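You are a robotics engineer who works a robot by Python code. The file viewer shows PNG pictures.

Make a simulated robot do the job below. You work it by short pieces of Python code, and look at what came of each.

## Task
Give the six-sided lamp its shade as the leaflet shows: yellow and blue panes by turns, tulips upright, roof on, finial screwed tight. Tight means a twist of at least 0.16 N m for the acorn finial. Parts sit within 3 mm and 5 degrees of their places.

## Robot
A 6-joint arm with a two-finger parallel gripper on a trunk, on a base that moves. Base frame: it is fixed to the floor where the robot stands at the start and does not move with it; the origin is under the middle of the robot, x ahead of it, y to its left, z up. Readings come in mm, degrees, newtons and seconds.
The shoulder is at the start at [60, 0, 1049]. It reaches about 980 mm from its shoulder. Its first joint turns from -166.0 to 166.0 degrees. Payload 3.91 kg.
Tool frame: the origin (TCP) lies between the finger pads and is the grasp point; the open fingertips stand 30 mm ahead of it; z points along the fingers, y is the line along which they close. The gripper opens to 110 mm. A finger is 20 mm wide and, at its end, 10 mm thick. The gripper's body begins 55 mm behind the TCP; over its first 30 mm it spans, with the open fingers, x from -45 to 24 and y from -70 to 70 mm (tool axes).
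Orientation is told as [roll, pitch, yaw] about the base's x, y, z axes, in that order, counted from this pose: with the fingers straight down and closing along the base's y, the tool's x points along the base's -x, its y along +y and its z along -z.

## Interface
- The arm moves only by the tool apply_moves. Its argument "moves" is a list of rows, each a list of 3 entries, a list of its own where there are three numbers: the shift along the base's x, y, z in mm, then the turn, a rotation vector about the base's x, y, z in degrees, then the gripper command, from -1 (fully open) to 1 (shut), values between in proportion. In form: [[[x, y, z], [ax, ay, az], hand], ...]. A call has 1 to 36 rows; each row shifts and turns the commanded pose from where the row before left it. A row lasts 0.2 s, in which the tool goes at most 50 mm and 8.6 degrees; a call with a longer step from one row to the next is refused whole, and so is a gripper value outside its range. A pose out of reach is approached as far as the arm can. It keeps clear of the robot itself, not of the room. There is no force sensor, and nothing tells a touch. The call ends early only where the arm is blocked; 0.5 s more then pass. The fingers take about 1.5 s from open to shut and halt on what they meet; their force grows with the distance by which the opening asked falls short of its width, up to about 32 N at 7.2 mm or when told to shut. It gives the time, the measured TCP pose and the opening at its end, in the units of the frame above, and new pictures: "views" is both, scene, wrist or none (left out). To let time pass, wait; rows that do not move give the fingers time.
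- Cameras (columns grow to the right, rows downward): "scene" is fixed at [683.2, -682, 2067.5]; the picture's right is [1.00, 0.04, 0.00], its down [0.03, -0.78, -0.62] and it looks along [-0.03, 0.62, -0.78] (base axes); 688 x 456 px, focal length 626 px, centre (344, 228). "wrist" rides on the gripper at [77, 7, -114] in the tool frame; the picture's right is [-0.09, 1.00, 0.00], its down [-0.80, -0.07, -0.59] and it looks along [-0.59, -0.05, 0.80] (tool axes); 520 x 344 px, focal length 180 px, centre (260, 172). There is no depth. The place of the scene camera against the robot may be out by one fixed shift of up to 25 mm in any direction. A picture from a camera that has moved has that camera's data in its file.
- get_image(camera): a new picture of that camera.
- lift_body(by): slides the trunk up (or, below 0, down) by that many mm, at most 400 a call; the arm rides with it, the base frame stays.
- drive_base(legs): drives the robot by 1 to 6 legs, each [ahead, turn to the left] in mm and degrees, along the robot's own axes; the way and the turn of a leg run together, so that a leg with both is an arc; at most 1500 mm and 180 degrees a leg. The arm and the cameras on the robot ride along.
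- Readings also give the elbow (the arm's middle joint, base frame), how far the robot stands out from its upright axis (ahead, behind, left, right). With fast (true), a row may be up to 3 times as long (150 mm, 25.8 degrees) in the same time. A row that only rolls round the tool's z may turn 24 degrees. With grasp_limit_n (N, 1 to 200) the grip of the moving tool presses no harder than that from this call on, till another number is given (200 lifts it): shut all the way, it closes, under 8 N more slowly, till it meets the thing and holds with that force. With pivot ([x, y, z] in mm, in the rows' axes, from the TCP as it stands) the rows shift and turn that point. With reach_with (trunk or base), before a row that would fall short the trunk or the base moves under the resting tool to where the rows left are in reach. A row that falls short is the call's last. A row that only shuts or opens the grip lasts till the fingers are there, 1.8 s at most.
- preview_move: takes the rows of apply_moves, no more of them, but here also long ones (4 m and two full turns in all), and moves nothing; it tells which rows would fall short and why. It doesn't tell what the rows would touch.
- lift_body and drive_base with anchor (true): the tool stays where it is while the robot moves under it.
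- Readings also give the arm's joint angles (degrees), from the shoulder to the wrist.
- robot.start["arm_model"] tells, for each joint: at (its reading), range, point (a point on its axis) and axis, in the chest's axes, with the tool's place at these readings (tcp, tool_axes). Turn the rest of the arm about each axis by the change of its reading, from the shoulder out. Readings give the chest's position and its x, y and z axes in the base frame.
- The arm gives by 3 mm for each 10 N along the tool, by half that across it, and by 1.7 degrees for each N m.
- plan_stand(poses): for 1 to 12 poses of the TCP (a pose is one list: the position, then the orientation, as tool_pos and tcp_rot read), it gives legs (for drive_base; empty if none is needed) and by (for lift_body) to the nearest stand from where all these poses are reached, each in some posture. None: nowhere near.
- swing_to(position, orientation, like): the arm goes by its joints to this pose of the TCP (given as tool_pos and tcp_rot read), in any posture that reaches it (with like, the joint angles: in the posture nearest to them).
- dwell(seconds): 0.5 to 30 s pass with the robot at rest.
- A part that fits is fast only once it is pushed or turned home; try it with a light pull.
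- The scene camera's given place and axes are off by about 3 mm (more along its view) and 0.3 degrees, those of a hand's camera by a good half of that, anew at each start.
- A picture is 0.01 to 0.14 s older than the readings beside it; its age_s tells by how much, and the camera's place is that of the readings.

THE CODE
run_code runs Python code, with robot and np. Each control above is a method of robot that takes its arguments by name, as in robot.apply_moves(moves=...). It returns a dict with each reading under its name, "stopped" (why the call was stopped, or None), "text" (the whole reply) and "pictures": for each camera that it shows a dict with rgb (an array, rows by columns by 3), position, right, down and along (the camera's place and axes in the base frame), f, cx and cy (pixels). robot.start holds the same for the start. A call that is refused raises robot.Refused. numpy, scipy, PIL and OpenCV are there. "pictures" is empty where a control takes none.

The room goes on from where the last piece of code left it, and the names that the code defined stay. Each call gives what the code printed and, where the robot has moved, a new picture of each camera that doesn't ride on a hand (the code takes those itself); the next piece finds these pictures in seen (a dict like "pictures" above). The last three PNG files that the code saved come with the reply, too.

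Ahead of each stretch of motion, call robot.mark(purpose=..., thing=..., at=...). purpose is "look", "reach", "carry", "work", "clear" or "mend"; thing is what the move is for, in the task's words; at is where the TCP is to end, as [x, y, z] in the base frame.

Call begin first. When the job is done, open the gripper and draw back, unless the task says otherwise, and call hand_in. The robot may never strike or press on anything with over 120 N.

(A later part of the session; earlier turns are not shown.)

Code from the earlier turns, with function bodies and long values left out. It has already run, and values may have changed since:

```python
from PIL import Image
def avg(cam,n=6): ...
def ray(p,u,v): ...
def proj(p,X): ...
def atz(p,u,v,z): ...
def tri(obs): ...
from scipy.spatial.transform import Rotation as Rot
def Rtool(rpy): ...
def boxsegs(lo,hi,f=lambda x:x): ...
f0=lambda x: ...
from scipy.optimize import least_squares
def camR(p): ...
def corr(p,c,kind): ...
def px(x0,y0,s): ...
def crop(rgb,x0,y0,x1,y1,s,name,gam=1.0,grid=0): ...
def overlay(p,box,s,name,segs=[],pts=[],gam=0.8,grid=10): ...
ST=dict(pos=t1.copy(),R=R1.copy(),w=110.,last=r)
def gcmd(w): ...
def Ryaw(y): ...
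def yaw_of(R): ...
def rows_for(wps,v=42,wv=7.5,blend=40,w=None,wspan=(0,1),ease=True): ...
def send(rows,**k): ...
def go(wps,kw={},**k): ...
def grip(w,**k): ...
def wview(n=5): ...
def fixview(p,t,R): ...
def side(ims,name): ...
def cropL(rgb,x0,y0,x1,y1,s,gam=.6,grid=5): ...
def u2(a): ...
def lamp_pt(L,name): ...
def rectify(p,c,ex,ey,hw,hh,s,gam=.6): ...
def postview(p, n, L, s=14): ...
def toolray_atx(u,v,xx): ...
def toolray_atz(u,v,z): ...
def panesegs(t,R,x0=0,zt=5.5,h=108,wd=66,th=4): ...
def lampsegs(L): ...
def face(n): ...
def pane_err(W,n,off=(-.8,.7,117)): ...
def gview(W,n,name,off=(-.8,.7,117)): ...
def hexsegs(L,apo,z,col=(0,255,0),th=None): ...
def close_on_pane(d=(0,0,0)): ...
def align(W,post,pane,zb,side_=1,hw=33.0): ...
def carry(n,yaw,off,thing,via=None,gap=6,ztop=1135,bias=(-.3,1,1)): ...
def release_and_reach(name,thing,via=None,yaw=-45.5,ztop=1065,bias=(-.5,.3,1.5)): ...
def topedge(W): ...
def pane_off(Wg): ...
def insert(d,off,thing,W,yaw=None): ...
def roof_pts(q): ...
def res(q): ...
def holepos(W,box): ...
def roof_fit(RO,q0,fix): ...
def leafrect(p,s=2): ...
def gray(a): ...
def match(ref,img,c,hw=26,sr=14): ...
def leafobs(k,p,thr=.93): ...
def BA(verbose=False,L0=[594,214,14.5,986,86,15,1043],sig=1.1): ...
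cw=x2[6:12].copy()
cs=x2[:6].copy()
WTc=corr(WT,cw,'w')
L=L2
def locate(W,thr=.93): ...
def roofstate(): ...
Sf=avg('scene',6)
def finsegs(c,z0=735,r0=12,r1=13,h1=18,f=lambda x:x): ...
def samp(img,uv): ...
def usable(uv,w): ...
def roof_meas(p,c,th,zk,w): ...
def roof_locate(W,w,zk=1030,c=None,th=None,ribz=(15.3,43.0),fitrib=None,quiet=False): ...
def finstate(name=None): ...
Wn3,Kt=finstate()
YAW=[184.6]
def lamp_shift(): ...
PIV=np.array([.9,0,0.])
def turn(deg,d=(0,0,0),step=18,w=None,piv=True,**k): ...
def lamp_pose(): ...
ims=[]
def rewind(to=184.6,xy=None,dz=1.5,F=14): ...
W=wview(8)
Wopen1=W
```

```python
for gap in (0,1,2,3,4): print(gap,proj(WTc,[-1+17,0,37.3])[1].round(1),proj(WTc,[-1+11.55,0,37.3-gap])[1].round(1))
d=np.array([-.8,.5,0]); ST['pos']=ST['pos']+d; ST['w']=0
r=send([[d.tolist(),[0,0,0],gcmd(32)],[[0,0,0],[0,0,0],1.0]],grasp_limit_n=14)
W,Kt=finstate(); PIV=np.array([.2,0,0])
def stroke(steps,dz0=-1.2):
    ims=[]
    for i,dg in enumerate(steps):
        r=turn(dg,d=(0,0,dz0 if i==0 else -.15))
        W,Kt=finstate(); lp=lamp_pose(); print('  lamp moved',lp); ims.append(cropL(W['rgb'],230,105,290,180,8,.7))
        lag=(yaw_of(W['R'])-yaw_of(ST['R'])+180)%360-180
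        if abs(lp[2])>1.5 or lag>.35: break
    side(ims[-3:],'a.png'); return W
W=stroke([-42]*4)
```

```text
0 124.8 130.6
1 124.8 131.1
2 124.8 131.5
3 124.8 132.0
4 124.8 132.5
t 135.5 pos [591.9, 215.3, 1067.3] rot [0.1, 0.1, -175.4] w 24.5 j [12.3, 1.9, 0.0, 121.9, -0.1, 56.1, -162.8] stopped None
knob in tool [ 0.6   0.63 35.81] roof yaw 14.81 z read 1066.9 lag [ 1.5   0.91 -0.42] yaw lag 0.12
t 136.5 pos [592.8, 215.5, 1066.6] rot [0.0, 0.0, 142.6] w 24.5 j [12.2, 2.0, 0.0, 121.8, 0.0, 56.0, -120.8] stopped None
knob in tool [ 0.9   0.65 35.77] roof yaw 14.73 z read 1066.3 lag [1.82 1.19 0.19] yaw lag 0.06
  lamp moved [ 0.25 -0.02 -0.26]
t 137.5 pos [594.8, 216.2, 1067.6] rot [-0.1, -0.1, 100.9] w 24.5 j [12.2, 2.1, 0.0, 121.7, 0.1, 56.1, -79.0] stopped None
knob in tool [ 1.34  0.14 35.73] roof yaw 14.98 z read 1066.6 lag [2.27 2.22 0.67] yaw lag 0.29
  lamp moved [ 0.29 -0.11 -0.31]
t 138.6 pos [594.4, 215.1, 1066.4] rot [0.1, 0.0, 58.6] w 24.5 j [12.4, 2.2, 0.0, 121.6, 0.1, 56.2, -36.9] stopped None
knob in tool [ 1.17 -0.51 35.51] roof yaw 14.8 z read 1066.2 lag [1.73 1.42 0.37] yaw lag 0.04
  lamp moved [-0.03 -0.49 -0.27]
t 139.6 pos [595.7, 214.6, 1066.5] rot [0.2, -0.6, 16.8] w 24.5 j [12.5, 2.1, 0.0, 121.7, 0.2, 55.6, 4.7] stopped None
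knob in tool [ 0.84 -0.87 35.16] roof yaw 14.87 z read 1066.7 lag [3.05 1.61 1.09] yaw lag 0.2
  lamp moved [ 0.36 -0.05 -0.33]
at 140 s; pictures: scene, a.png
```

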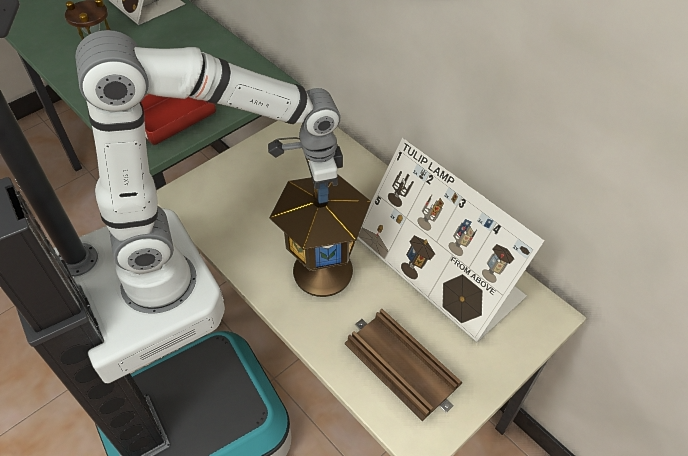

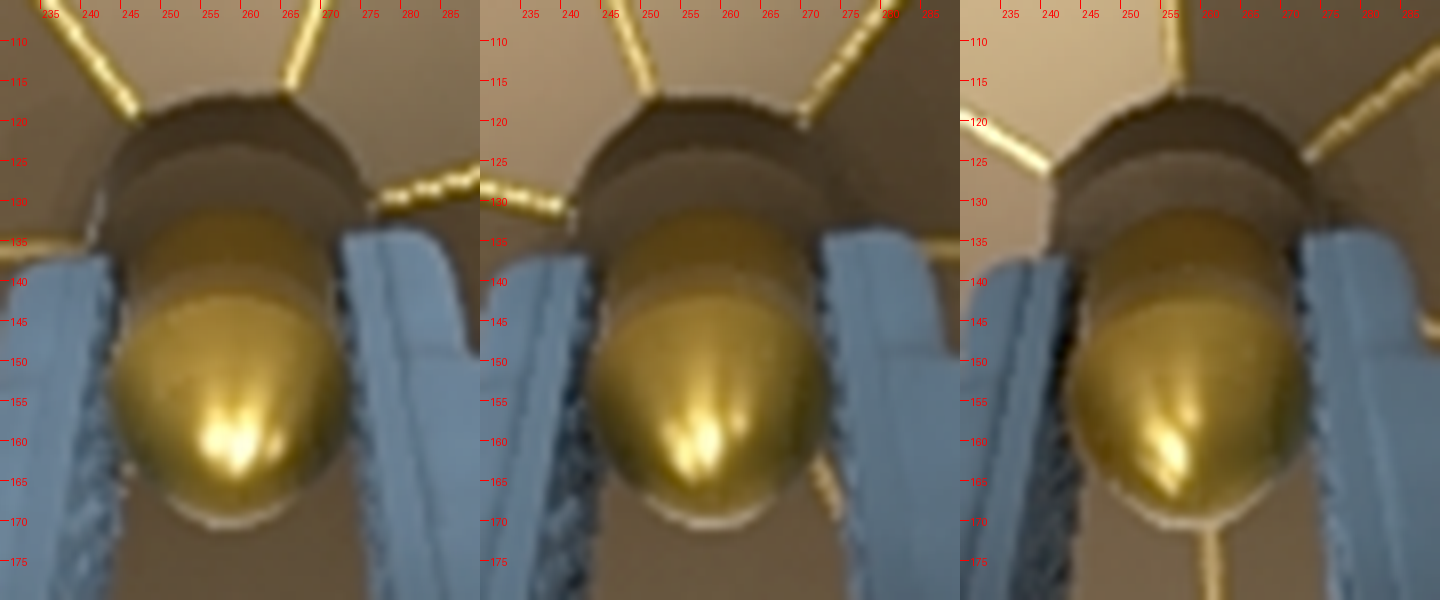

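```python
W=stroke([-54]*3,dz0=-.15)
if YAW[0]<-140:
    Wa_=W; K,Ka,_=roof_locate(Wa_,25)
    r=go([(ST['pos']+[0,0,4],None)],v=2,ease=False)
    Wb_,Kb=finstate(); print('lamp',lamp_pose())
    side([cropL(Wa_['rgb'],225,105,295,180,9,.6),cropL(Wb_['rgb'],225,105,295,180,9,.6)],'b.png')
```

```text
t 140.7 pos [595.8, 214.4, 1068.2] rot [0.5, -0.3, -37.4] w 24.5 j [12.5, 2.0, 0.0, 121.9, 0.0, 55.5, 58.9] stopped None
knob in tool [ 0.09 -0.88 34.81] roof yaw 14.79 z read 1067.3 lag [3.68 1.87 1.78] yaw lag 0.03
  lamp moved [-0.13  0.04 -0.15]
t 141.7 pos [593.6, 212.4, 1066.2] rot [0.5, 0.2, -91.5] w 24.5 j [12.6, 1.9, 0.0, 122.1, 0.0, 55.5, 113.0] stopped None
knob in tool [-0.34 -0.24 34.47] roof yaw 14.78 z read 1066.1 lag [2.51 0.35 0.75] yaw lag -0.06
  lamp moved [ 0.37 -0.05 -0.34]
t 142.7 pos [593.0, 214.4, 1066.7] rot [0.1, 0.2, -145.5] w 24.5 j [12.3, 2.0, 0.0, 122.1, -0.2, 55.7, 167.2] stopped None
knob in tool [-0.09  0.44 34.51] roof yaw 14.74 z read 1066.0 lag [2.26 0.6  0.76] yaw lag -0.0
  lamp moved [ 0.37 -0.06 -0.34]
n 85 shift [-0.45 -0.3   1.45  0.13] rms 0.88 knob in tool [-0.09  0.44 34.51] px [259.47 142.74]
t 143.5 pos [593.0, 214.4, 1066.7] rot [0.1, -0.1, -145.5] w 24.5 j [12.3, 2.0, 0.0, 122.0, -0.3, 56.0, 167.3] stopped None
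  err [ 1.47  1.   -2.5 ] [-0.14  0.03 -0.1 ]
knob in tool [-0.1   0.45 34.55] roof yaw 14.73 z read 1066.2 lag [ 2.39  0.89 -2.98] yaw lag -0.02
lamp [ 0.37 -0.05 -0.34]
at 144 s; pictures: scene, a.png, b.png
```

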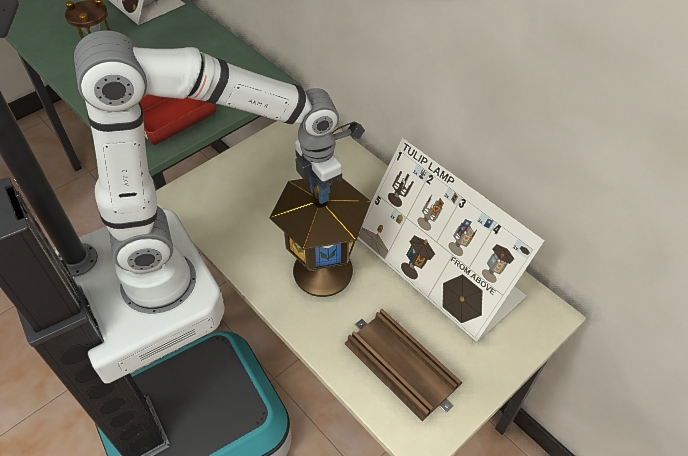

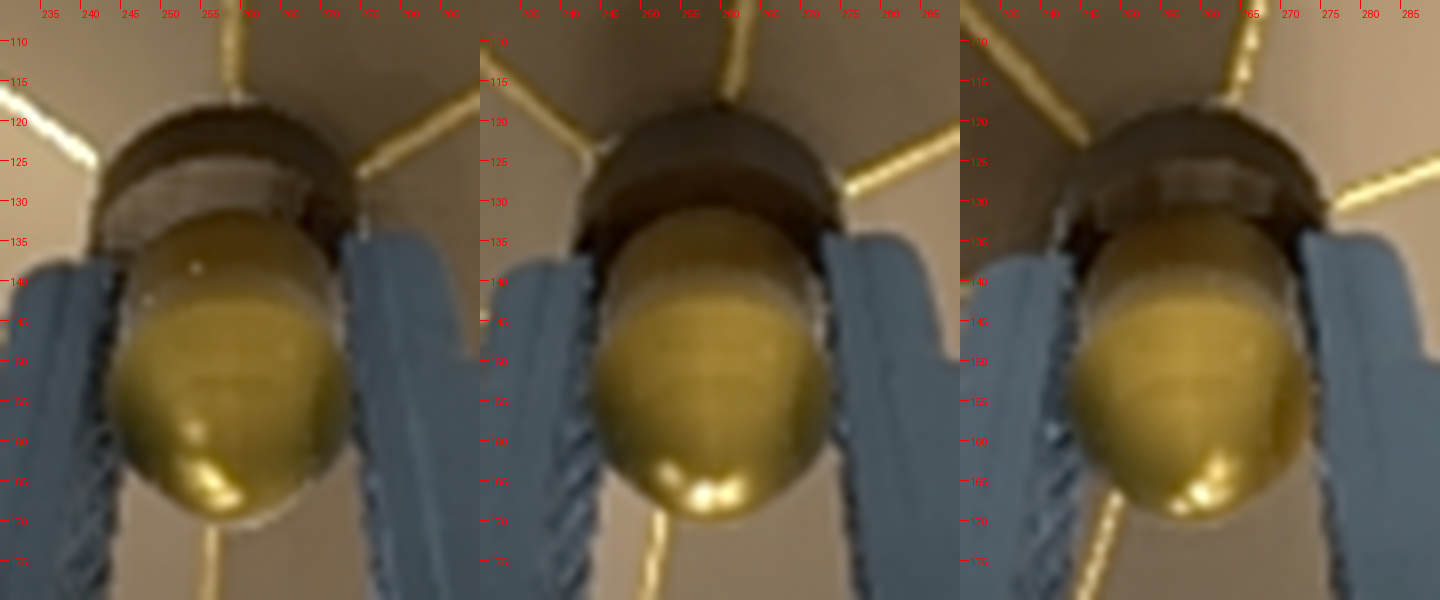

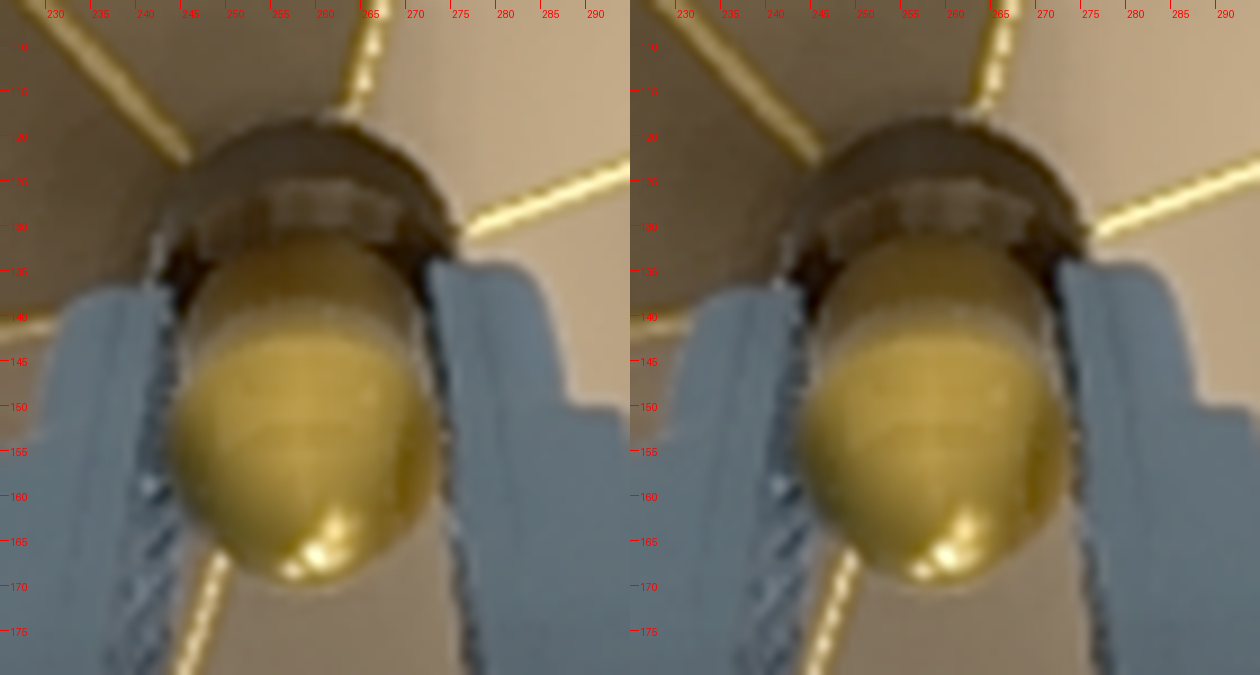

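```python
def finstate():
    W=wview(8); K,Kt,th_=roof_locate(W,25,quiet=True); lp=lamp_pose()
    lag=(yaw_of(W['R'])-yaw_of(ST['R'])+180)%360-180; lag2=lag-(th_-14.8)
    print('  knob in tool',Kt,'lag xyz',(W['t']-ST['pos']),'yaw lag read %.2f, by roof %.2f'%(lag,lag2),'lamp',lp)
    return W,Kt,lag,lag2,lp
r=rewind(xy=[591.9,213.3],dz=-3.0)
Wopen2=wview(8); roof_locate(Wopen2,38)
r=grip(0,grasp_limit_n=8)
W,Kt,*_=finstate(); PIV=np.array([0.,0,0])
ims=[cropL(Wopen2['rgb'],230,105,290,180,8,.7)]
for dg in (-110,-110,-110):
    r=turn(dg,d=(0,0,-.45),step=22)
    W,Kt,lag,lag2,lp=finstate(); ims.append(cropL(W['rgb'],230,105,290,180,8,.7))
    if abs(lp[2])>1.5 or lag2>.28: break
side(ims[:1]+ims[1:][-2:],'a.png')
```

```text
t 147.7 pos [592.2, 214.5, 1065.3] rot [0.4, 0.1, -175.6] w 37.5 j [12.3, 2.1, 0.0, 122.1, -0.4, 55.9, -162.4] stopped None
n 81 shift [-0.64  0.6   0.84  0.2 ] rms 1.35 knob in tool [ 0.38 -0.53 33.68] px [258.36 142.78]
t 149.0 pos [592.1, 214.3, 1065.6] rot [0.3, 0.1, -175.4] w 24.7 j [12.2, 2.1, 0.0, 122.0, -0.4, 55.9, -162.5] stopped None
  knob in tool [ 0.19  0.55 33.68] lag xyz [ 0.99  0.86 -0.81] yaw lag read 0.07, by roof 0.07 lamp [ 0.37 -0.08 -0.34]
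t 150.5 pos [593.7, 214.9, 1066.1] rot [-0.2, -0.2, 74.7] w 24.7 j [12.4, 2.2, 0.0, 121.9, 0.2, 55.6, -53.1] stopped None
  knob in tool [ 0.76 -0.21 33.77] lag xyz [ 1.7   1.37 -0.58] yaw lag read 0.16, by roof 0.12 lamp [ 0.09 -0.67 -0.38]
t 152.0 pos [594.8, 215.1, 1065.4] rot [0.0, -0.2, -35.4] w 24.7 j [12.3, 2.2, 0.0, 122.0, -0.2, 55.6, 57.3] stopped None
  knob in tool [-1.34 -0.75 33.02] lag xyz [ 2.09  2.71 -0.32] yaw lag read 0.02, by roof 0.11 lamp [ 0.42 -0.18 -0.4 ]
t 153.4 pos [594.6, 215.0, 1065.0] rot [-0.1, 0.3, -145.6] w 24.7 j [12.5, 2.2, 0.0, 122.1, 0.1, 55.4, 167.1] stopped None
  knob in tool [-1.62  0.57 32.73] lag xyz [ 2.85  1.53 -0.88] yaw lag read -0.12, by roof -0.05 lamp [ 0.38 -0.1  -0.34]
at 153 s; pictures: scene, a.png
```

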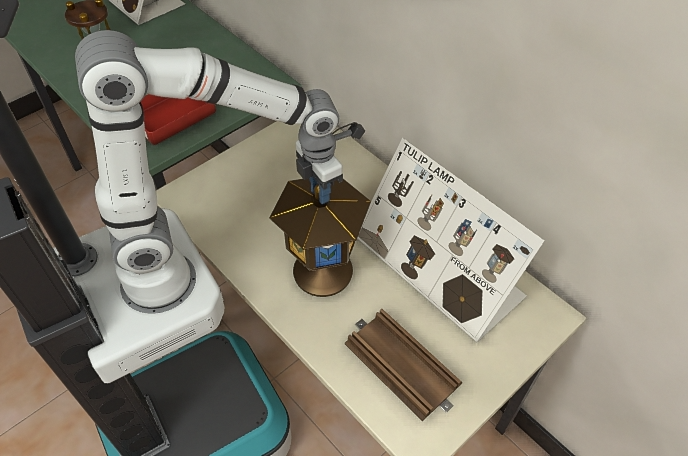

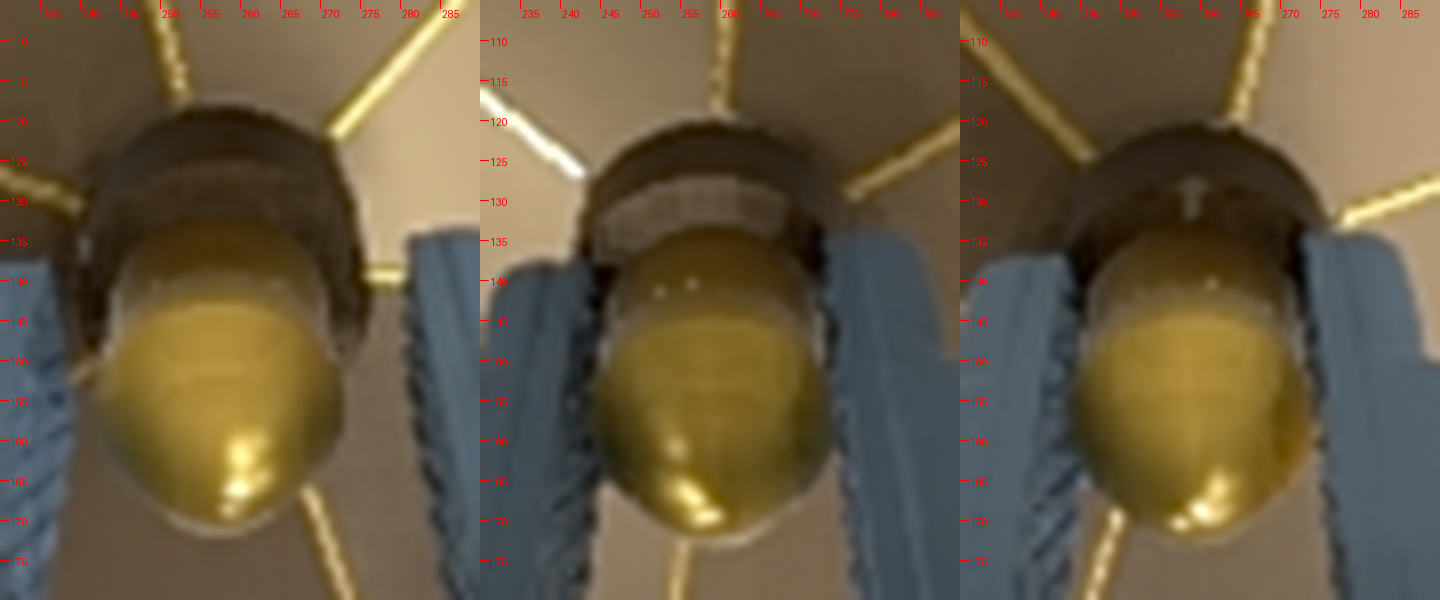

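```python
r=rewind(xy=[591.9,213.6],dz=0.3)
Wopen3=wview(10)
def fin_rect(W,z,s=16):
    K,Kt,_=roof_locate(W,38,quiet=True); p=corr(W,cw,'w'); R=Ryaw(184.6); print(Kt)
    return np.array(rectify(p,K+[0,0,z],R[:,1],R[:,0],20,28,s,gam=.6))
I=[fin_rect(W,0) for W in (Wopen1,Wopen2,Wopen3)]
side([Image.fromarray(i) for i in I],'a.png')
import matplotlib; matplotlib.use('Agg'); import matplotlib.pyplot as plt
plt.figure(figsize=(14,6))
for k,i in enumerate(I): plt.plot(28-(np.arange(i.shape[0])+.5)/16,(i[:,280:360,0].astype(float)-i[:,280:360,2]).mean(1),label=str(k+1))
plt.legend();plt.grid();plt.savefig('b.png')
```

```text
t 157.9 pos [593.3, 214.5, 1066.2] rot [0.2, -0.2, -175.4] w 37.8 j [12.4, 2.3, 0.0, 121.8, -0.3, 56.2, -162.7] stopped None
[-0.62 -0.57 36.34]
[ 0.38 -0.53 33.68]
[-0.4  -0.43 33.82]
Traceback (most recent call last):
  File "code82", line 9, in <module>
    import matplotlib; matplotlib.use('Agg'); import matplotlib.pyplot as plt
    ^^^^^^^^^^^^^^^^^
ModuleNotFoundError: No module named 'matplotlib'
at 158 s; pictures: scene, a.png
```

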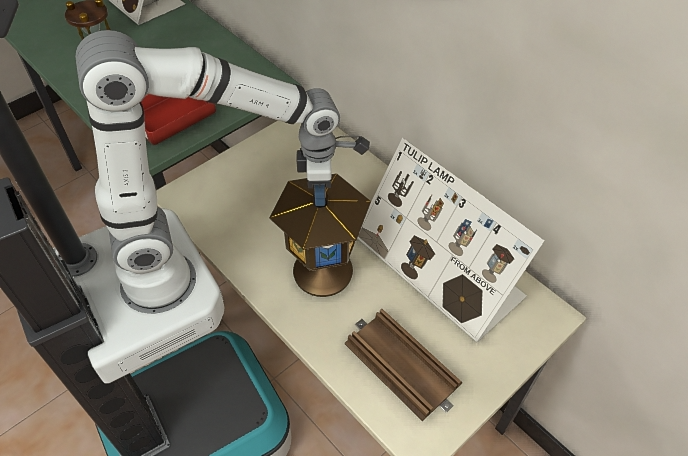

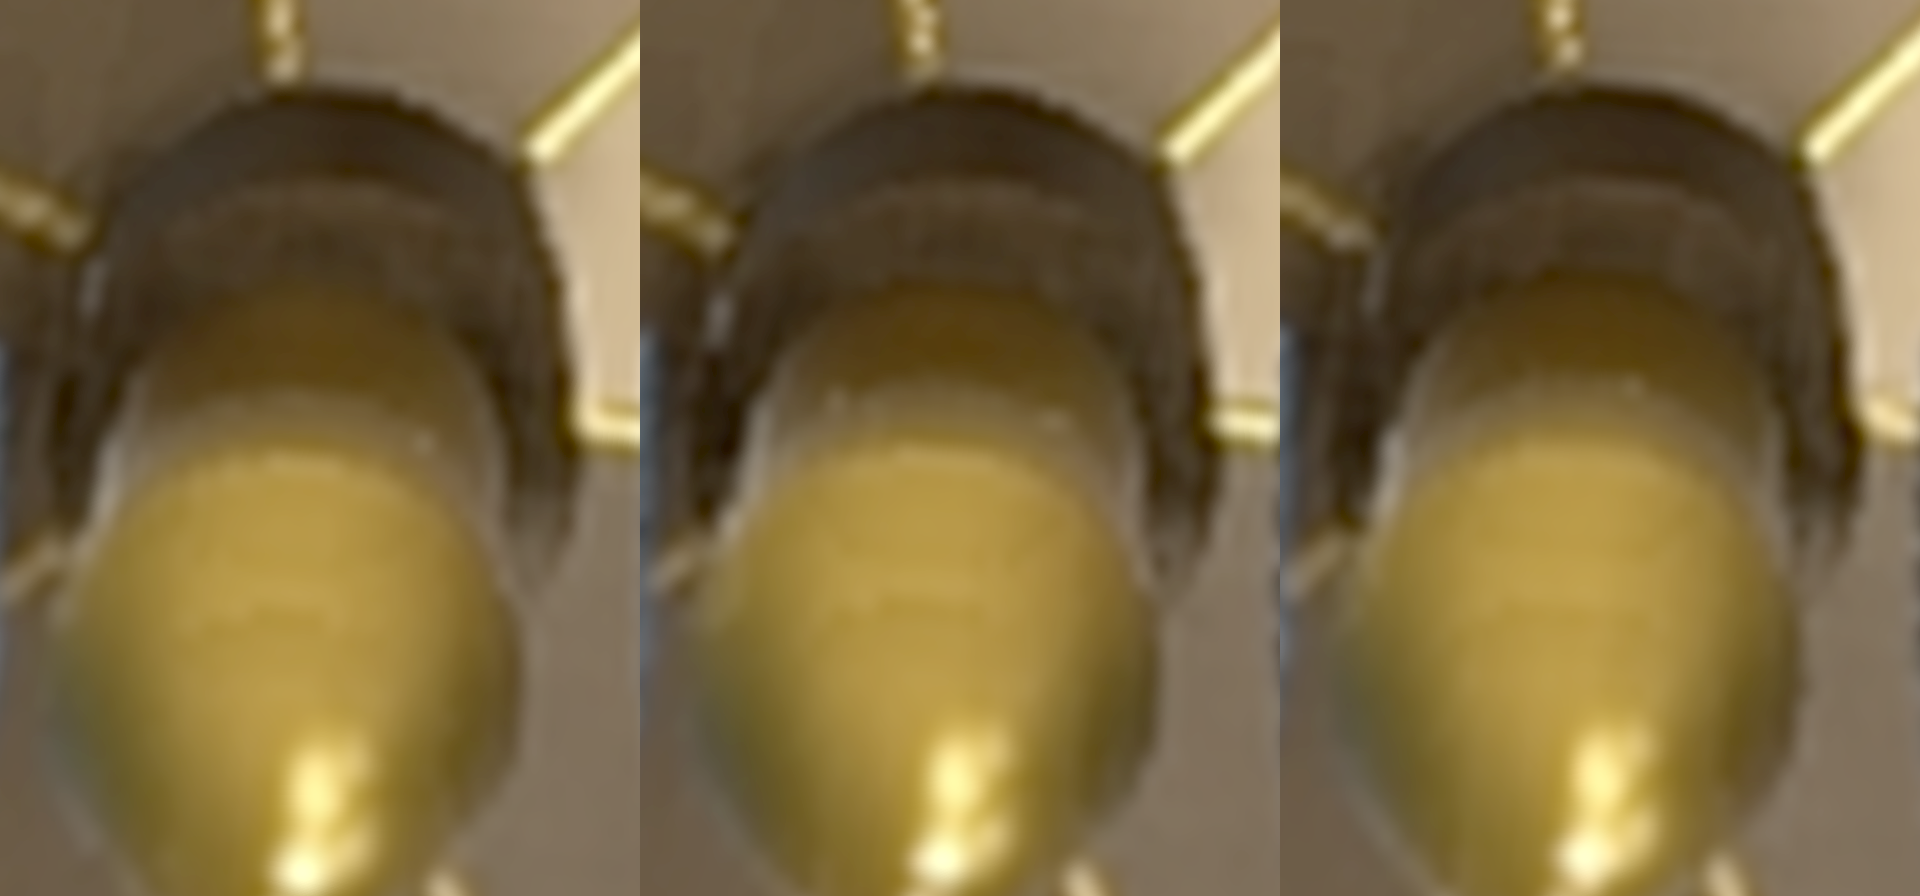

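```python
def prof(W):
    K,Kt,_=roof_locate(W,38,quiet=True); p=corr(W,cw,'w'); R=Ryaw(184.6)
    return p,K,R
def edge_h(W):
    p,K,R=prof(W); ex_,ey_=R[:,0],R[:,1]; out={}
    def scan(z,r,cen,angs,fn,rng=2.5):
        s=np.linspace(-rng,rng,51); I=0
        for a in angs:
            dirv=np.cos(np.radians(a))*ex_+np.sin(np.radians(a))*ey_
            I=I+fn(samp(p['rgb'],proj(p,K+[0,0,z]+cen+(r+s[:,None])*dirv)))
        g=np.abs(np.gradient(I)); g=np.clip(g-.5*g.max(),0,None); return r+(g@s)/g.sum()
    A=np.linspace(-30,30,13); lum=lambda I:I.mean(1); yel=lambda I:I[:,0]-I[:,2]
    out['knob top edge']=scan(0,17,0,A,lum,2); out['knob foot']=scan(-16,17,0,np.linspace(-5,25,9),lum)
    out['fin foot']=scan(0,11,0,A,yel); out['fin ring']=scan(18,11.5,0,A,yel,2)
    g=p['rgb'][152:175,250:270].astype(float).min(2); m=np.clip(g-150,0,None); Y,X=np.mgrid[152:175,250:270]+.5
    out['hl']=(atz(p,(X*m).sum()/m.sum(),(Y*m).sum()/m.sum(),K[2]+33)-K)@ex_
    return {k:round(float(v),2) for k,v in out.items()}
for W in (Wn3,Wopen1,Wopen2,Wopen3): print(edge_h(W))
```

```text
code83:17: RuntimeWarning: invalid value encountered in scalar divide
  out['hl']=(atz(p,(X*m).sum()/m.sum(),(Y*m).sum()/m.sum(),K[2]+33)-K)@ex_
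{'knob top edge': 16.82, 'knob foot': 16.83, 'fin foot': 9.42, 'fin ring': 9.81, 'hl': nan}
{'knob top edge': 16.78, 'knob foot': 16.89, 'fin foot': 9.96, 'fin ring': 9.99, 'hl': -4.08}
{'knob top edge': 16.81, 'knob foot': 16.97, 'fin foot': 10.14, 'fin ring': 10.17, 'hl': -3.39}
{'knob top edge': 16.82, 'knob foot': 16.89, 'fin foot': 10.1, 'fin ring': 10.44, 'hl': -2.57}
at 158 s; pictures: none, as the robot has not moved
```

```python
d=np.array([-.5,.3,-.6]); ST['pos']=ST['pos']+d; ST['w']=0
r=send([[d.tolist(),[0,0,0],gcmd(32)],[[0,0,0],[0,0,0],1.0]],grasp_limit_n=14)
W,Kt,*_=finstate(); ims=[]
for i in range(12):
    r=turn(-27.5,d=(0,0,-.1),step=14)
    W,Kt,lag,lag2,lp=finstate(); ims.append(cropL(W['rgb'],230,105,290,180,8,.7))
    if abs(lp[2])>1.2 or lag2>.33: break
side(ims[-3:],'a.png'); print(YAW)
```

```text
t 159.1 pos [591.7, 214.2, 1064.5] rot [0.2, -0.2, -175.4] w 24.8 j [12.2, 2.3, 0.0, 121.9, -0.3, 56.1, -162.6] stopped None
  knob in tool [ 0.63  0.61 33.25] lag xyz [1.78 0.43 0.06] yaw lag read 0.05, by roof 0.10 lamp [ 0.64 -0.19 -0.5 ]
t 159.9 pos [591.8, 216.5, 1064.2] rot [0.2, 0.2, 157.1] w 24.4 j [12.1, 2.2, 0.0, 122.0, -0.3, 55.8, -134.9] stopped None
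  knob in tool [ 0.64  0.67 33.35] lag xyz [ 1.54  0.93 -0.23] yaw lag read 0.01, by roof 0.05 lamp [ 0.65 -0.2  -0.51]
t 160.8 pos [592.3, 217.0, 1064.2] rot [0.3, 0.1, 129.2] w 24.4 j [12.2, 2.3, 0.0, 121.8, -0.1, 55.9, -107.3] stopped None
  knob in tool [ 0.97  0.51 33.42] lag xyz [ 1.15  1.66 -0.18] yaw lag read -0.34, by roof -0.29 lamp [ 0.75 -0.53 -0.54]
t 161.6 pos [592.8, 217.2, 1065.0] rot [0.1, 0.0, 101.7] w 24.4 j [12.3, 2.3, 0.0, 121.9, 0.1, 55.9, -79.9] stopped None
  knob in tool [ 1.24  0.09 33.43] lag xyz [1.91 2.42 0.4 ] yaw lag read -0.35, by roof -0.38 lamp [ 0.25 -0.76 -0.46]
t 162.3 pos [593.2, 216.7, 1065.0] rot [0.0, -0.4, 74.5] w 24.4 j [12.4, 2.1, 0.0, 122.1, 0.2, 55.5, -53.0] stopped None
  knob in tool [ 1.11 -0.33 33.51] lag xyz [1.91 1.91 0.81] yaw lag read 0.01, by roof 0.09 lamp [-0.44 -1.22 -0.38]
t 163.1 pos [595.1, 214.9, 1065.2] rot [0.0, -0.3, 47.0] w 24.4 j [12.3, 2.2, 0.0, 122.0, 0.0, 55.4, -25.2] stopped None
  knob in tool [ 1.18 -0.55 33.  ] lag xyz [2.6  0.73 0.93] yaw lag read -0.09, by roof -0.02 lamp [-0.6  -0.36 -0.19]
t 164.1 pos [595.6, 215.0, 1065.0] rot [-0.1, -0.4, 19.4] w 24.4 j [12.3, 2.3, 0.0, 122.0, -0.1, 55.3, 2.5] stopped None
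  knob in tool [ 0.79 -0.93 32.88] lag xyz [3.11 1.6  0.7 ] yaw lag read -0.11, by roof -0.07 lamp [-0.36 -0.01 -0.15]
t 164.8 pos [596.1, 214.8, 1065.5] rot [0.0, -0.2, -8.0] w 24.4 j [12.4, 2.4, 0.0, 121.8, -0.1, 55.6, 29.8] stopped None
  knob in tool [ 0.45 -0.96 32.54] lag xyz [4.41 1.03 0.62] yaw lag read -0.13, by roof 0.02 lamp [-0.06 -0.09 -0.3 ]
t 165.6 pos [595.0, 214.7, 1064.0] rot [0.2, -0.3, -36.0] w 24.4 j [12.4, 2.2, 0.0, 122.1, -0.2, 55.3, 57.6] stopped None
  knob in tool [ 0.07 -0.87 32.43] lag xyz [ 3.59  1.61 -0.15] yaw lag read -0.53, by roof -0.42 lamp [ 0.38 -0.23 -0.5 ]
t 166.5 pos [594.6, 214.3, 1063.8] rot [0.3, -0.2, -63.1] w 24.8 j [12.4, 2.2, 0.0, 122.1, -0.2, 55.3, 84.7] stopped None
  knob in tool [-0.36 -0.64 32.17] lag xyz [ 3.81  0.53 -0.42] yaw lag read -0.07, by roof 0.07 lamp [ 0.76 -0.32 -0.64]
t 167.3 pos [592.1, 214.4, 1063.1] rot [0.3, -0.1, -90.4] w 24.8 j [12.4, 2.3, 0.0, 122.1, -0.3, 55.4, 112.2] stopped None
  knob in tool [-0.52 -0.22 32.07] lag xyz [ 2.3   0.88 -0.38] yaw lag read 0.07, by roof 0.34 lamp [ 0.77 -0.34 -0.64]
[-90.4]
at 167 s; pictures: scene, a.png
```

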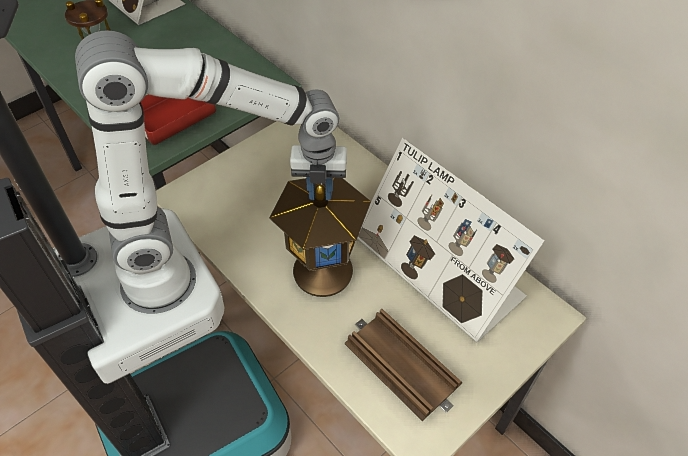

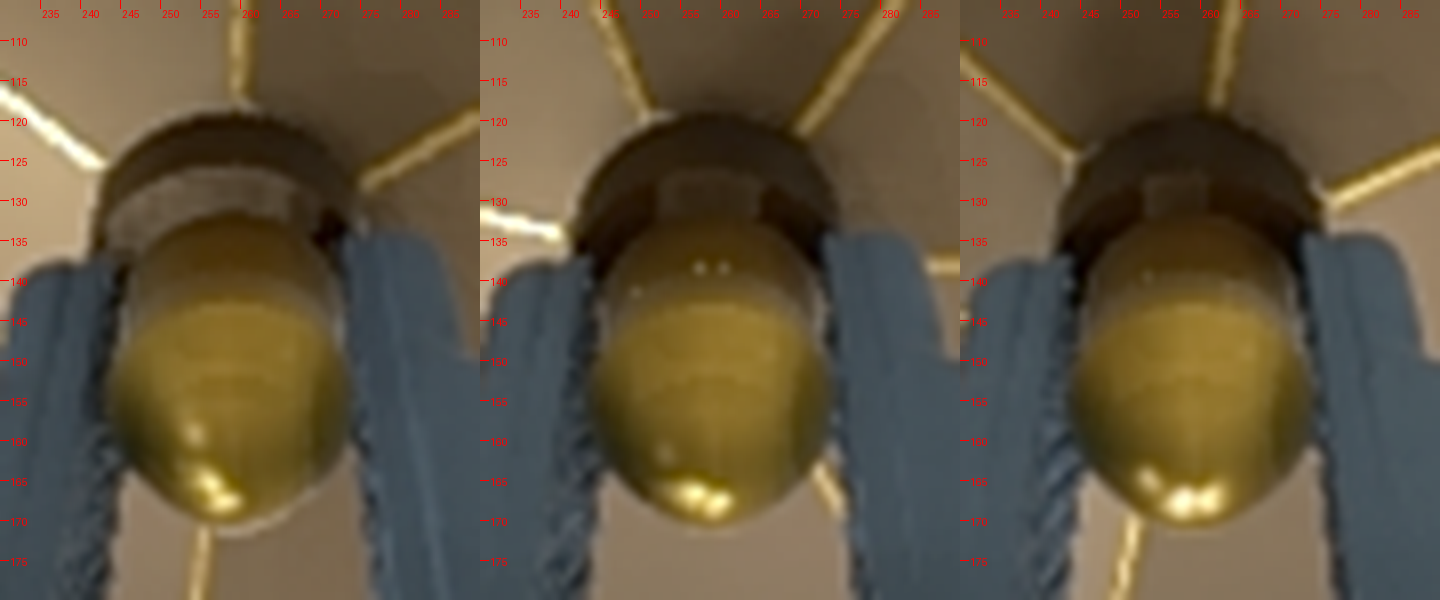

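```python
ims=[]
for i in range(3):
    r=turn(-18.3,d=(0,0,0),step=6.2)
    W,Kt,lag,lag2,lp=finstate(); ims.append(cropL(W['rgb'],230,105,290,180,8,.7))
    if abs(lp[2])>2 or lag>.4: break
side(ims[-3:],'a.png'); print(YAW)
```

```text
t 168.2 pos [591.6, 214.6, 1062.9] rot [0.4, -0.1, -108.7] w 24.8 j [12.3, 2.3, 0.0, 122.2, -0.5, 55.3, 130.7] stopped None
  knob in tool [-0.55  0.01 31.93] lag xyz [ 1.86  0.1  -1.06] yaw lag read 0.08, by roof 0.20 lamp [ 0.76 -0.35 -0.64]
t 169.2 pos [593.9, 213.5, 1063.6] rot [0.2, 0.1, -127.3] w 24.8 j [12.4, 2.3, 0.0, 122.2, -0.1, 55.4, 149.1] stopped None
  knob in tool [-0.45  0.41 31.71] lag xyz [ 3.32 -0.21 -0.09] yaw lag read -0.27, by roof -0.17 lamp [ 0.76 -0.34 -0.64]
t 170.1 pos [593.6, 213.8, 1063.5] rot [0.2, 0.2, -145.7] w 24.8 j [12.3, 2.3, 0.0, 122.2, -0.2, 55.3, 167.6] stopped None
  knob in tool [-0.39  0.54 31.91] lag xyz [ 2.39 -0.39 -0.52] yaw lag read -0.34, by roof -0.14 lamp [ 0.76 -0.34 -0.64]
[-145.3]
at 170 s; pictures: scene, a.png
```

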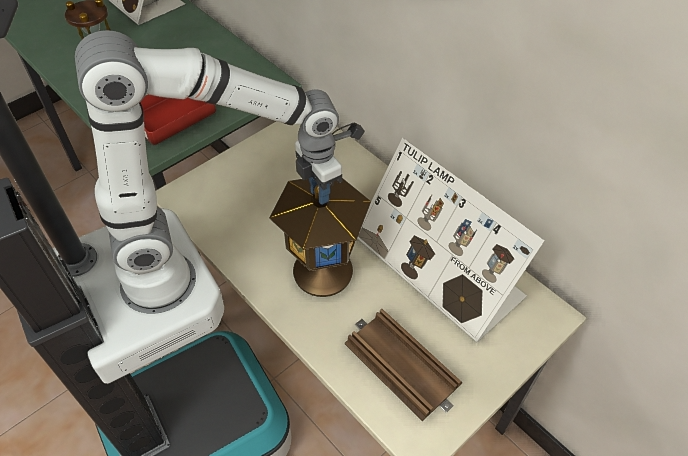

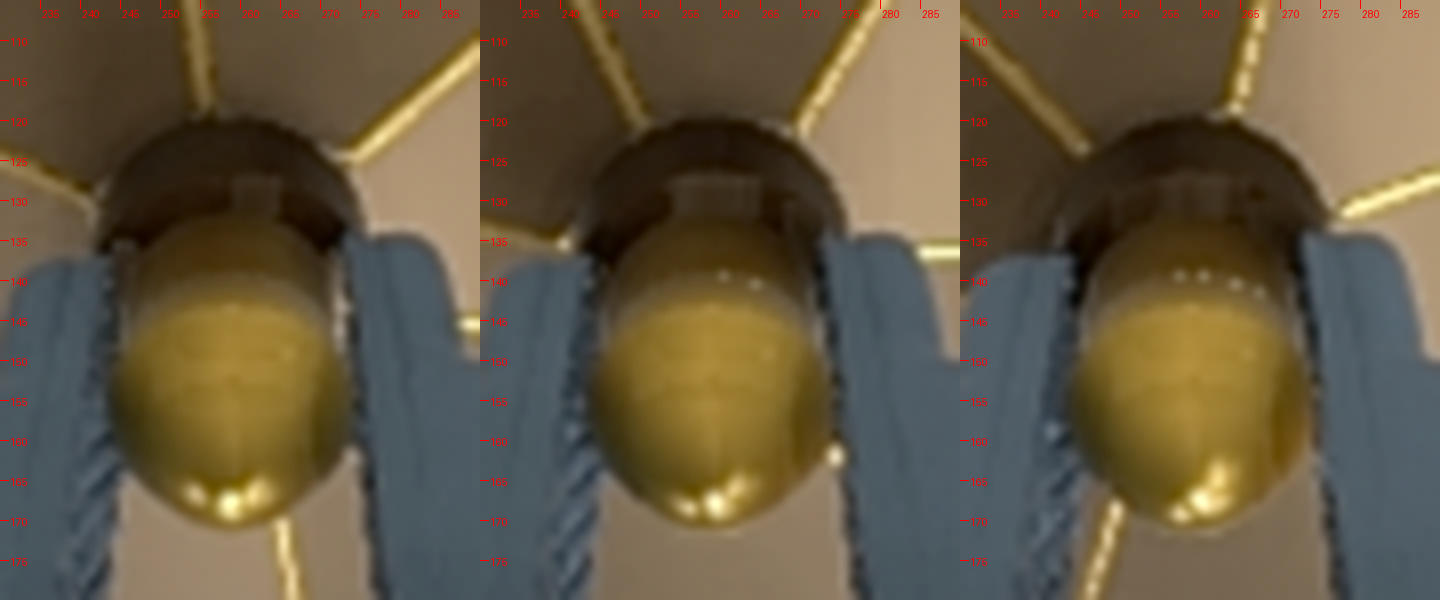

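```python
r=rewind(xy=[591.6,213.9],dz=2.0)
Wopen4=wview(10); print(edge_h(Wopen4)); roof_locate(Wopen4,38)
r=grip(0,grasp_limit_n=14)
W,Kt,*_=finstate(); ims=[cropL(Wopen4['rgb'],230,105,290,180,8,.7)]
for i in range(6):
    r=turn(-25,d=(0,0,-.1),step=8.4)
    W,Kt,lag,lag2,lp=finstate(); ims.append(cropL(W['rgb'],230,105,290,180,8,.7))
    if abs(lp[2])>2 or lag>.4: break
side(ims[:1]+ims[1:][-2:],'a.png'); print(YAW)
```

```text
t 174.3 pos [592.3, 214.3, 1065.2] rot [-0.1, 0.2, -175.4] w 38.5 j [12.4, 2.2, 0.0, 122.1, 0.1, 55.6, -163.0] stopped None
{'knob top edge': 16.77, 'knob foot': 16.79, 'fin foot': 10.4, 'fin ring': 10.67, 'hl': -1.85}
n 82 shift [-1.48 -0.81  1.68  0.08] rms 1.56 knob in tool [ 0.13  0.68 32.77] px [259.71 143.39]
t 175.6 pos [592.4, 214.5, 1065.6] rot [-0.1, 0.2, -175.3] w 24.5 j [12.4, 2.2, 0.0, 122.1, 0.0, 55.7, -163.0] stopped None
  knob in tool [ 0.03  0.79 33.21] lag xyz [ 1.39 -0.05 -0.69] yaw lag read 0.09, by roof 0.16 lamp [ 0.78 -0.32 -0.65]
t 176.6 pos [592.0, 215.9, 1066.0] rot [-0.1, 0.1, 159.6] w 24.5 j [12.3, 2.2, 0.0, 122.1, 0.0, 55.6, -137.9] stopped None
  knob in tool [ 0.24  0.76 33.19] lag xyz [ 1.21  0.84 -0.2 ] yaw lag read 0.05, by roof 0.14 lamp [ 0.77 -0.34 -0.64]
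t 177.5 pos [592.2, 216.3, 1065.9] rot [-0.2, 0.1, 134.7] w 24.5 j [12.3, 2.1, 0.0, 122.1, 0.0, 55.6, -112.8] stopped None
  knob in tool [ 0.49  0.59 33.27] lag xyz [ 1.56  1.62 -1.18] yaw lag read 0.04, by roof 0.15 lamp [ 0.77 -0.37 -0.65]
t 178.5 pos [593.9, 216.3, 1065.5] rot [-0.2, -0.1, 109.7] w 24.5 j [12.4, 2.2, 0.0, 122.0, 0.2, 55.6, -88.1] stopped None
  knob in tool [ 0.91  0.38 33.06] lag xyz [ 2.18  1.11 -0.55] yaw lag read 0.16, by roof 0.14 lamp [ 0.77 -0.36 -0.64]
t 179.4 pos [593.6, 216.3, 1065.2] rot [-0.2, -0.2, 84.3] w 24.5 j [12.4, 2.3, 0.0, 121.9, 0.1, 55.6, -62.6] stopped None
  knob in tool [ 0.69 -0.05 33.21] lag xyz [ 1.74  1.61 -0.54] yaw lag read -0.22, by roof -0.24 lamp [ 0.73 -0.38 -0.62]
t 180.4 pos [594.1, 216.2, 1065.1] rot [0.0, 0.1, 59.6] w 24.5 j [12.3, 2.5, 0.0, 121.7, -0.1, 55.9, -37.8] stopped None
  knob in tool [ 0.77 -0.41 32.96] lag xyz [ 2.16  1.58 -0.78] yaw lag read 0.04, by roof 0.26 lamp [ 0.74 -0.35 -0.64]
t 181.3 pos [595.2, 213.6, 1065.0] rot [0.1, 0.0, 34.8] w 24.8 j [12.4, 2.4, 0.0, 121.9, 0.1, 55.9, -13.2] stopped None
  knob in tool [-1.57 -0.7  32.89] lag xyz [ 2.11  0.39 -1.02] yaw lag read 0.25, by roof 0.38 lamp [ 0.77 -0.35 -0.65]
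[34.599999999999994]
at 181 s; pictures: scene, a.png
```

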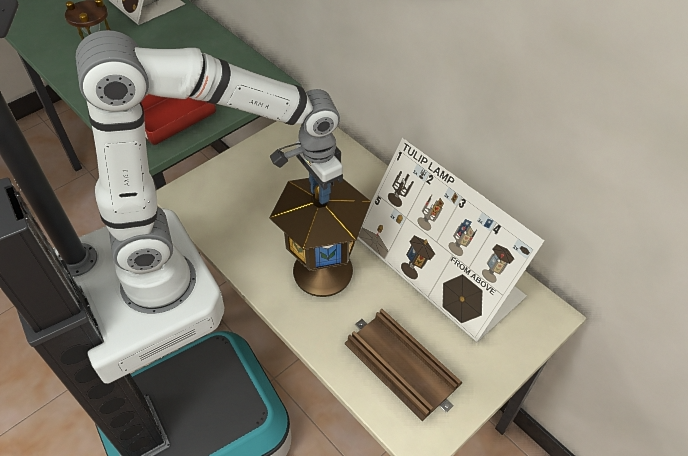

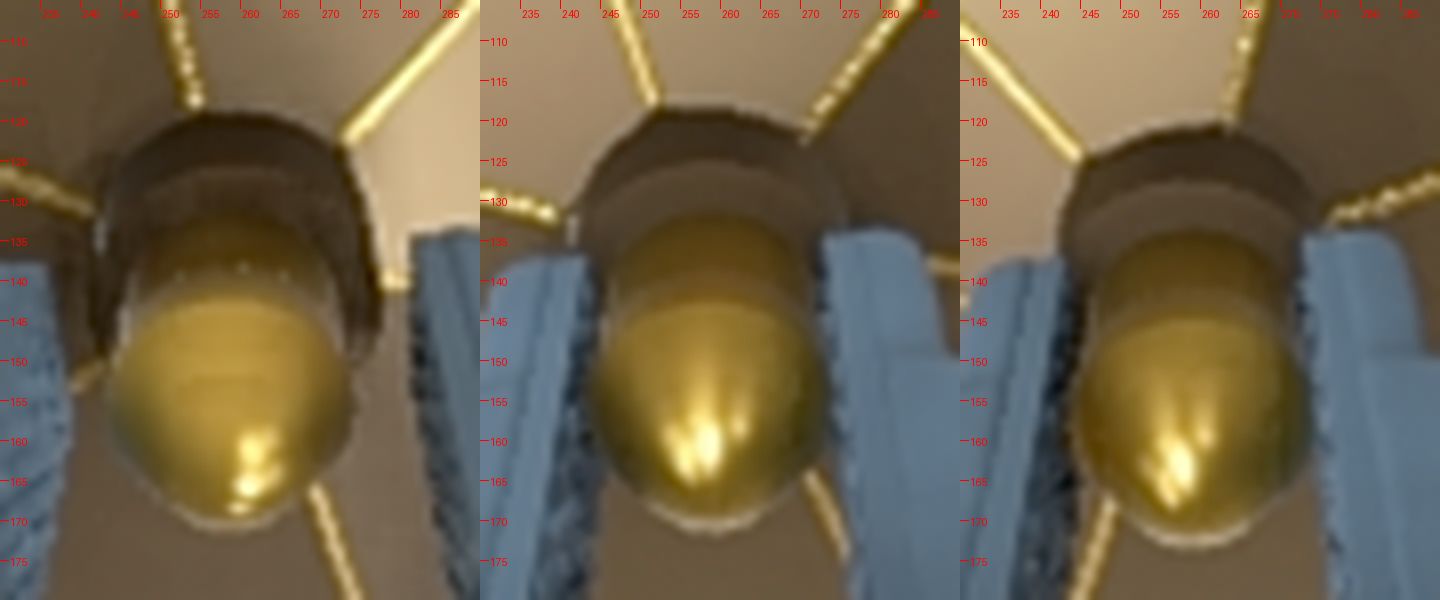

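```python
ims=[]
for i in range(2):
    r=turn(-12,step=4)
    W,Kt,lag,lag2,lp=finstate(); ims.append(cropL(W['rgb'],230,105,290,180,8,.7))
    if abs(lp[2])>2 or abs(Kt[0])>4: break
side(ims,'a.png'); print(YAW)
```

```text
t 182.3 pos [592.2, 214.3, 1064.0] rot [0.0, -0.1, 22.6] w 24.8 j [12.4, 2.2, 0.0, 122.2, 0.1, 55.5, -1.0] stopped None
  knob in tool [-2.95 -0.93 32.42] lag xyz [-0.14  0.06 -1.54] yaw lag read 0.04, by roof 0.17 lamp [ 0.73 -0.34 -0.63]
t 183.2 pos [593.3, 215.8, 1062.9] rot [-0.1, -0.3, 10.6] w 24.8 j [12.3, 2.3, 0.0, 122.2, -0.2, 55.4, 11.3] stopped None
  knob in tool [-2.17 -0.92 31.97] lag xyz [ 0.34  1.62 -2.58] yaw lag read 0.05, by roof 0.24 lamp [ 0.76 -0.34 -0.64]
[10.599999999999994]
at 183 s; pictures: scene, a.png
```

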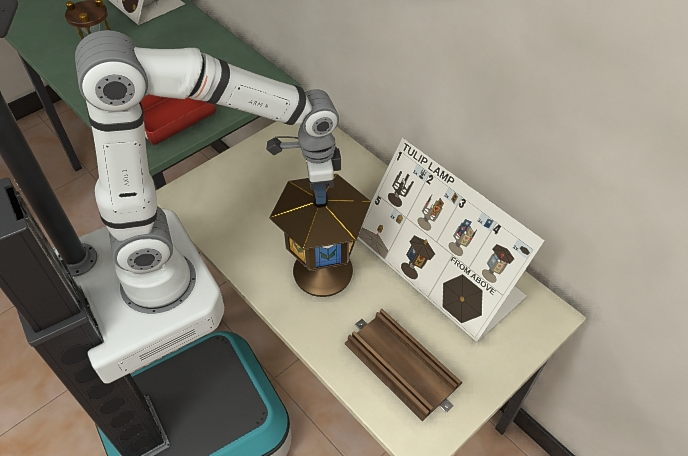

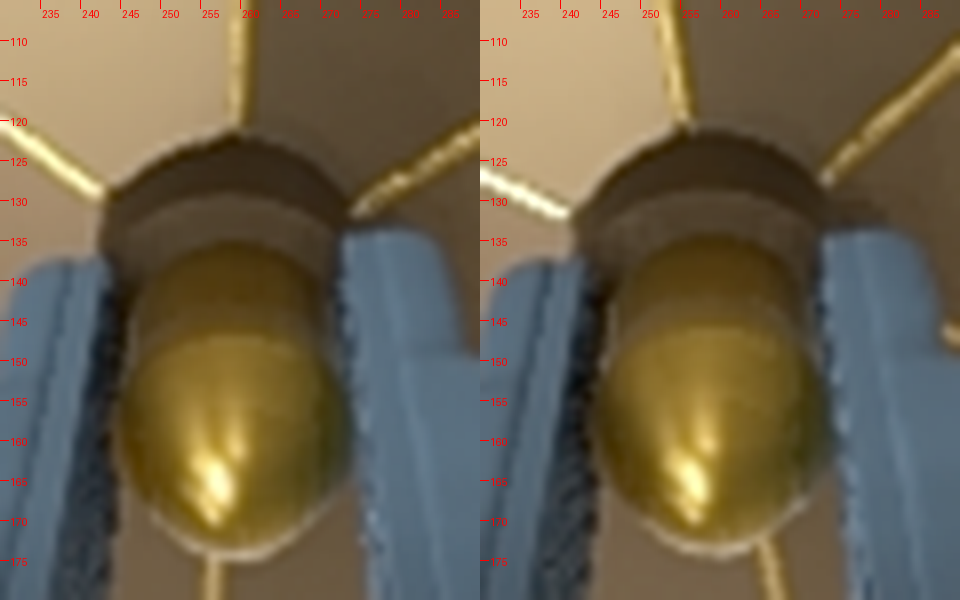

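```python
r=grip(31)
W=wview(8); K,Kt,th0=roof_locate(W,31); print('lag',W['t']-ST['pos'],(yaw_of(W['R'])-YAW[0]+180)%360-180,th0,lamp_pose())
Wfree=W
cropL(W['rgb'],225,105,295,180,10,.7).save('a.png')
```

```text
t 184.2 pos [593.5, 216.0, 1062.5] rot [-0.1, -0.3, 10.5] w 31.3 j [12.3, 2.3, 0.0, 122.2, -0.2, 55.3, 11.4] stopped None
n 80 shift [-0.11  1.07  0.41  0.12] rms 0.9 knob in tool [-2.03 -1.1  31.57] px [257.98 146.31]
lag [ 0.53  1.81 -2.99] -0.03751200752577688 14.721378999298068 [ 0.78 -0.35 -0.65]
at 184 s; pictures: scene, a.png
```

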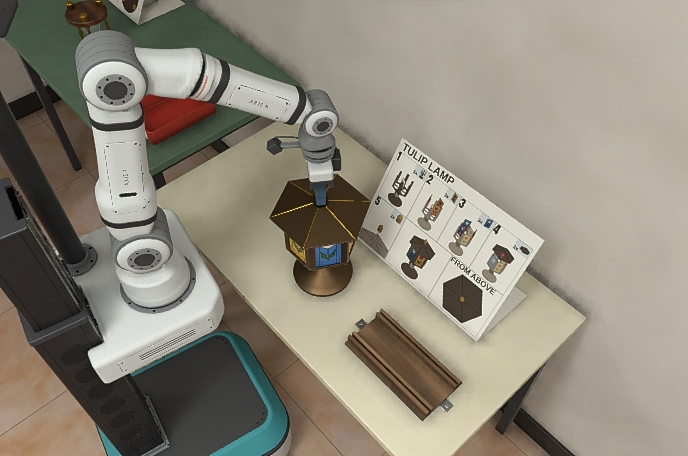

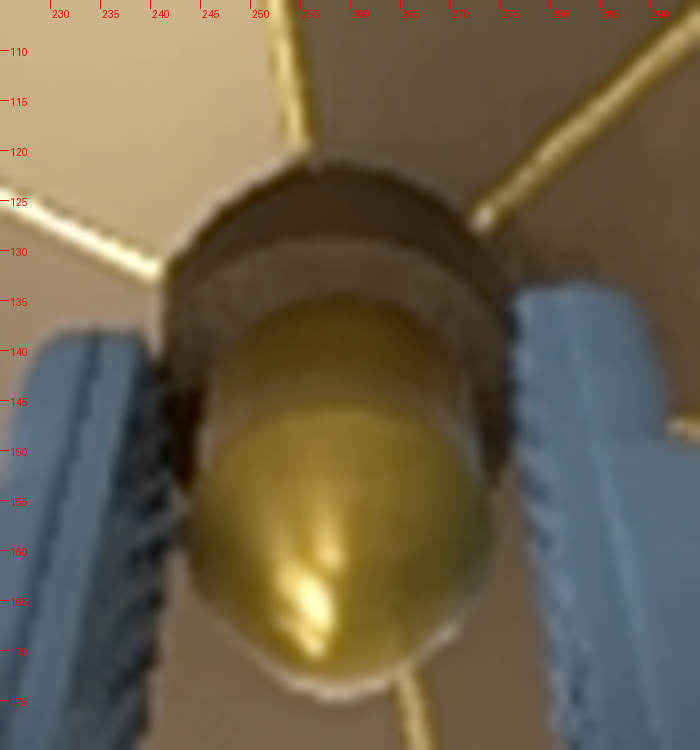

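```python
d=np.array([1.6,.3,.5]); ST['pos']=ST['pos']+d; ST['w']=0
r=send([[d.tolist(),[0,0,0],gcmd(30)],[[0,0,0],[0,0,0],1.0]],grasp_limit_n=24)
W,Kt,*_=finstate(); ims=[]
for i in range(3):
    r=turn(-10,step=3.4)
    W,Kt,lag,lag2,lp=finstate(); ims.append(cropL(W['rgb'],230,105,290,180,8,.7))
    if abs(lp[2])>2 or abs(Kt[0])>4: break
side(ims,'a.png'); print(YAW)
```

```text
t 185.0 pos [593.7, 215.9, 1062.7] rot [-0.1, -0.2, 10.5] w 24.1 j [12.3, 2.4, 0.0, 122.0, -0.2, 55.5, 11.3] stopped None
  knob in tool [-1.82 -0.86 31.76] lag xyz [-0.28  1.93 -2.81] yaw lag read -0.02, by roof 0.04 lamp [ 0.77 -0.34 -0.64]
t 186.6 pos [593.9, 215.1, 1062.8] rot [0.1, 0.0, 0.8] w 24.1 j [12.5, 2.5, 0.0, 121.9, 0.2, 55.5, 20.7] stopped None
  knob in tool [-1.14 -0.95 31.74] lag xyz [ 0.39  1.08 -2.77] yaw lag read 0.27, by roof 0.29 lamp [ 0.76 -0.34 -0.64]
t 187.6 pos [593.9, 215.1, 1062.9] rot [0.1, 0.0, -9.1] w 24.1 j [12.4, 2.4, 0.0, 122.0, 0.1, 55.5, 30.7] stopped None
  knob in tool [-1.07 -0.89 31.67] lag xyz [ 0.58  1.44 -1.57] yaw lag read 0.39, by roof 0.44 lamp [ 0.73 -0.35 -0.62]
t 188.5 pos [593.4, 215.3, 1063.0] rot [-0.1, 0.1, -19.0] w 24.1 j [12.4, 2.4, 0.0, 121.9, 0.0, 55.7, 40.7] stopped None
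  knob in tool [-1.75 -0.94 31.8 ] lag xyz [-0.22  1.85 -2.61] yaw lag read 0.46, by roof 0.59 lamp [ 0.77 -0.34 -0.64]
[-19.400000000000006]
at 188 s; pictures: scene, a.png
```

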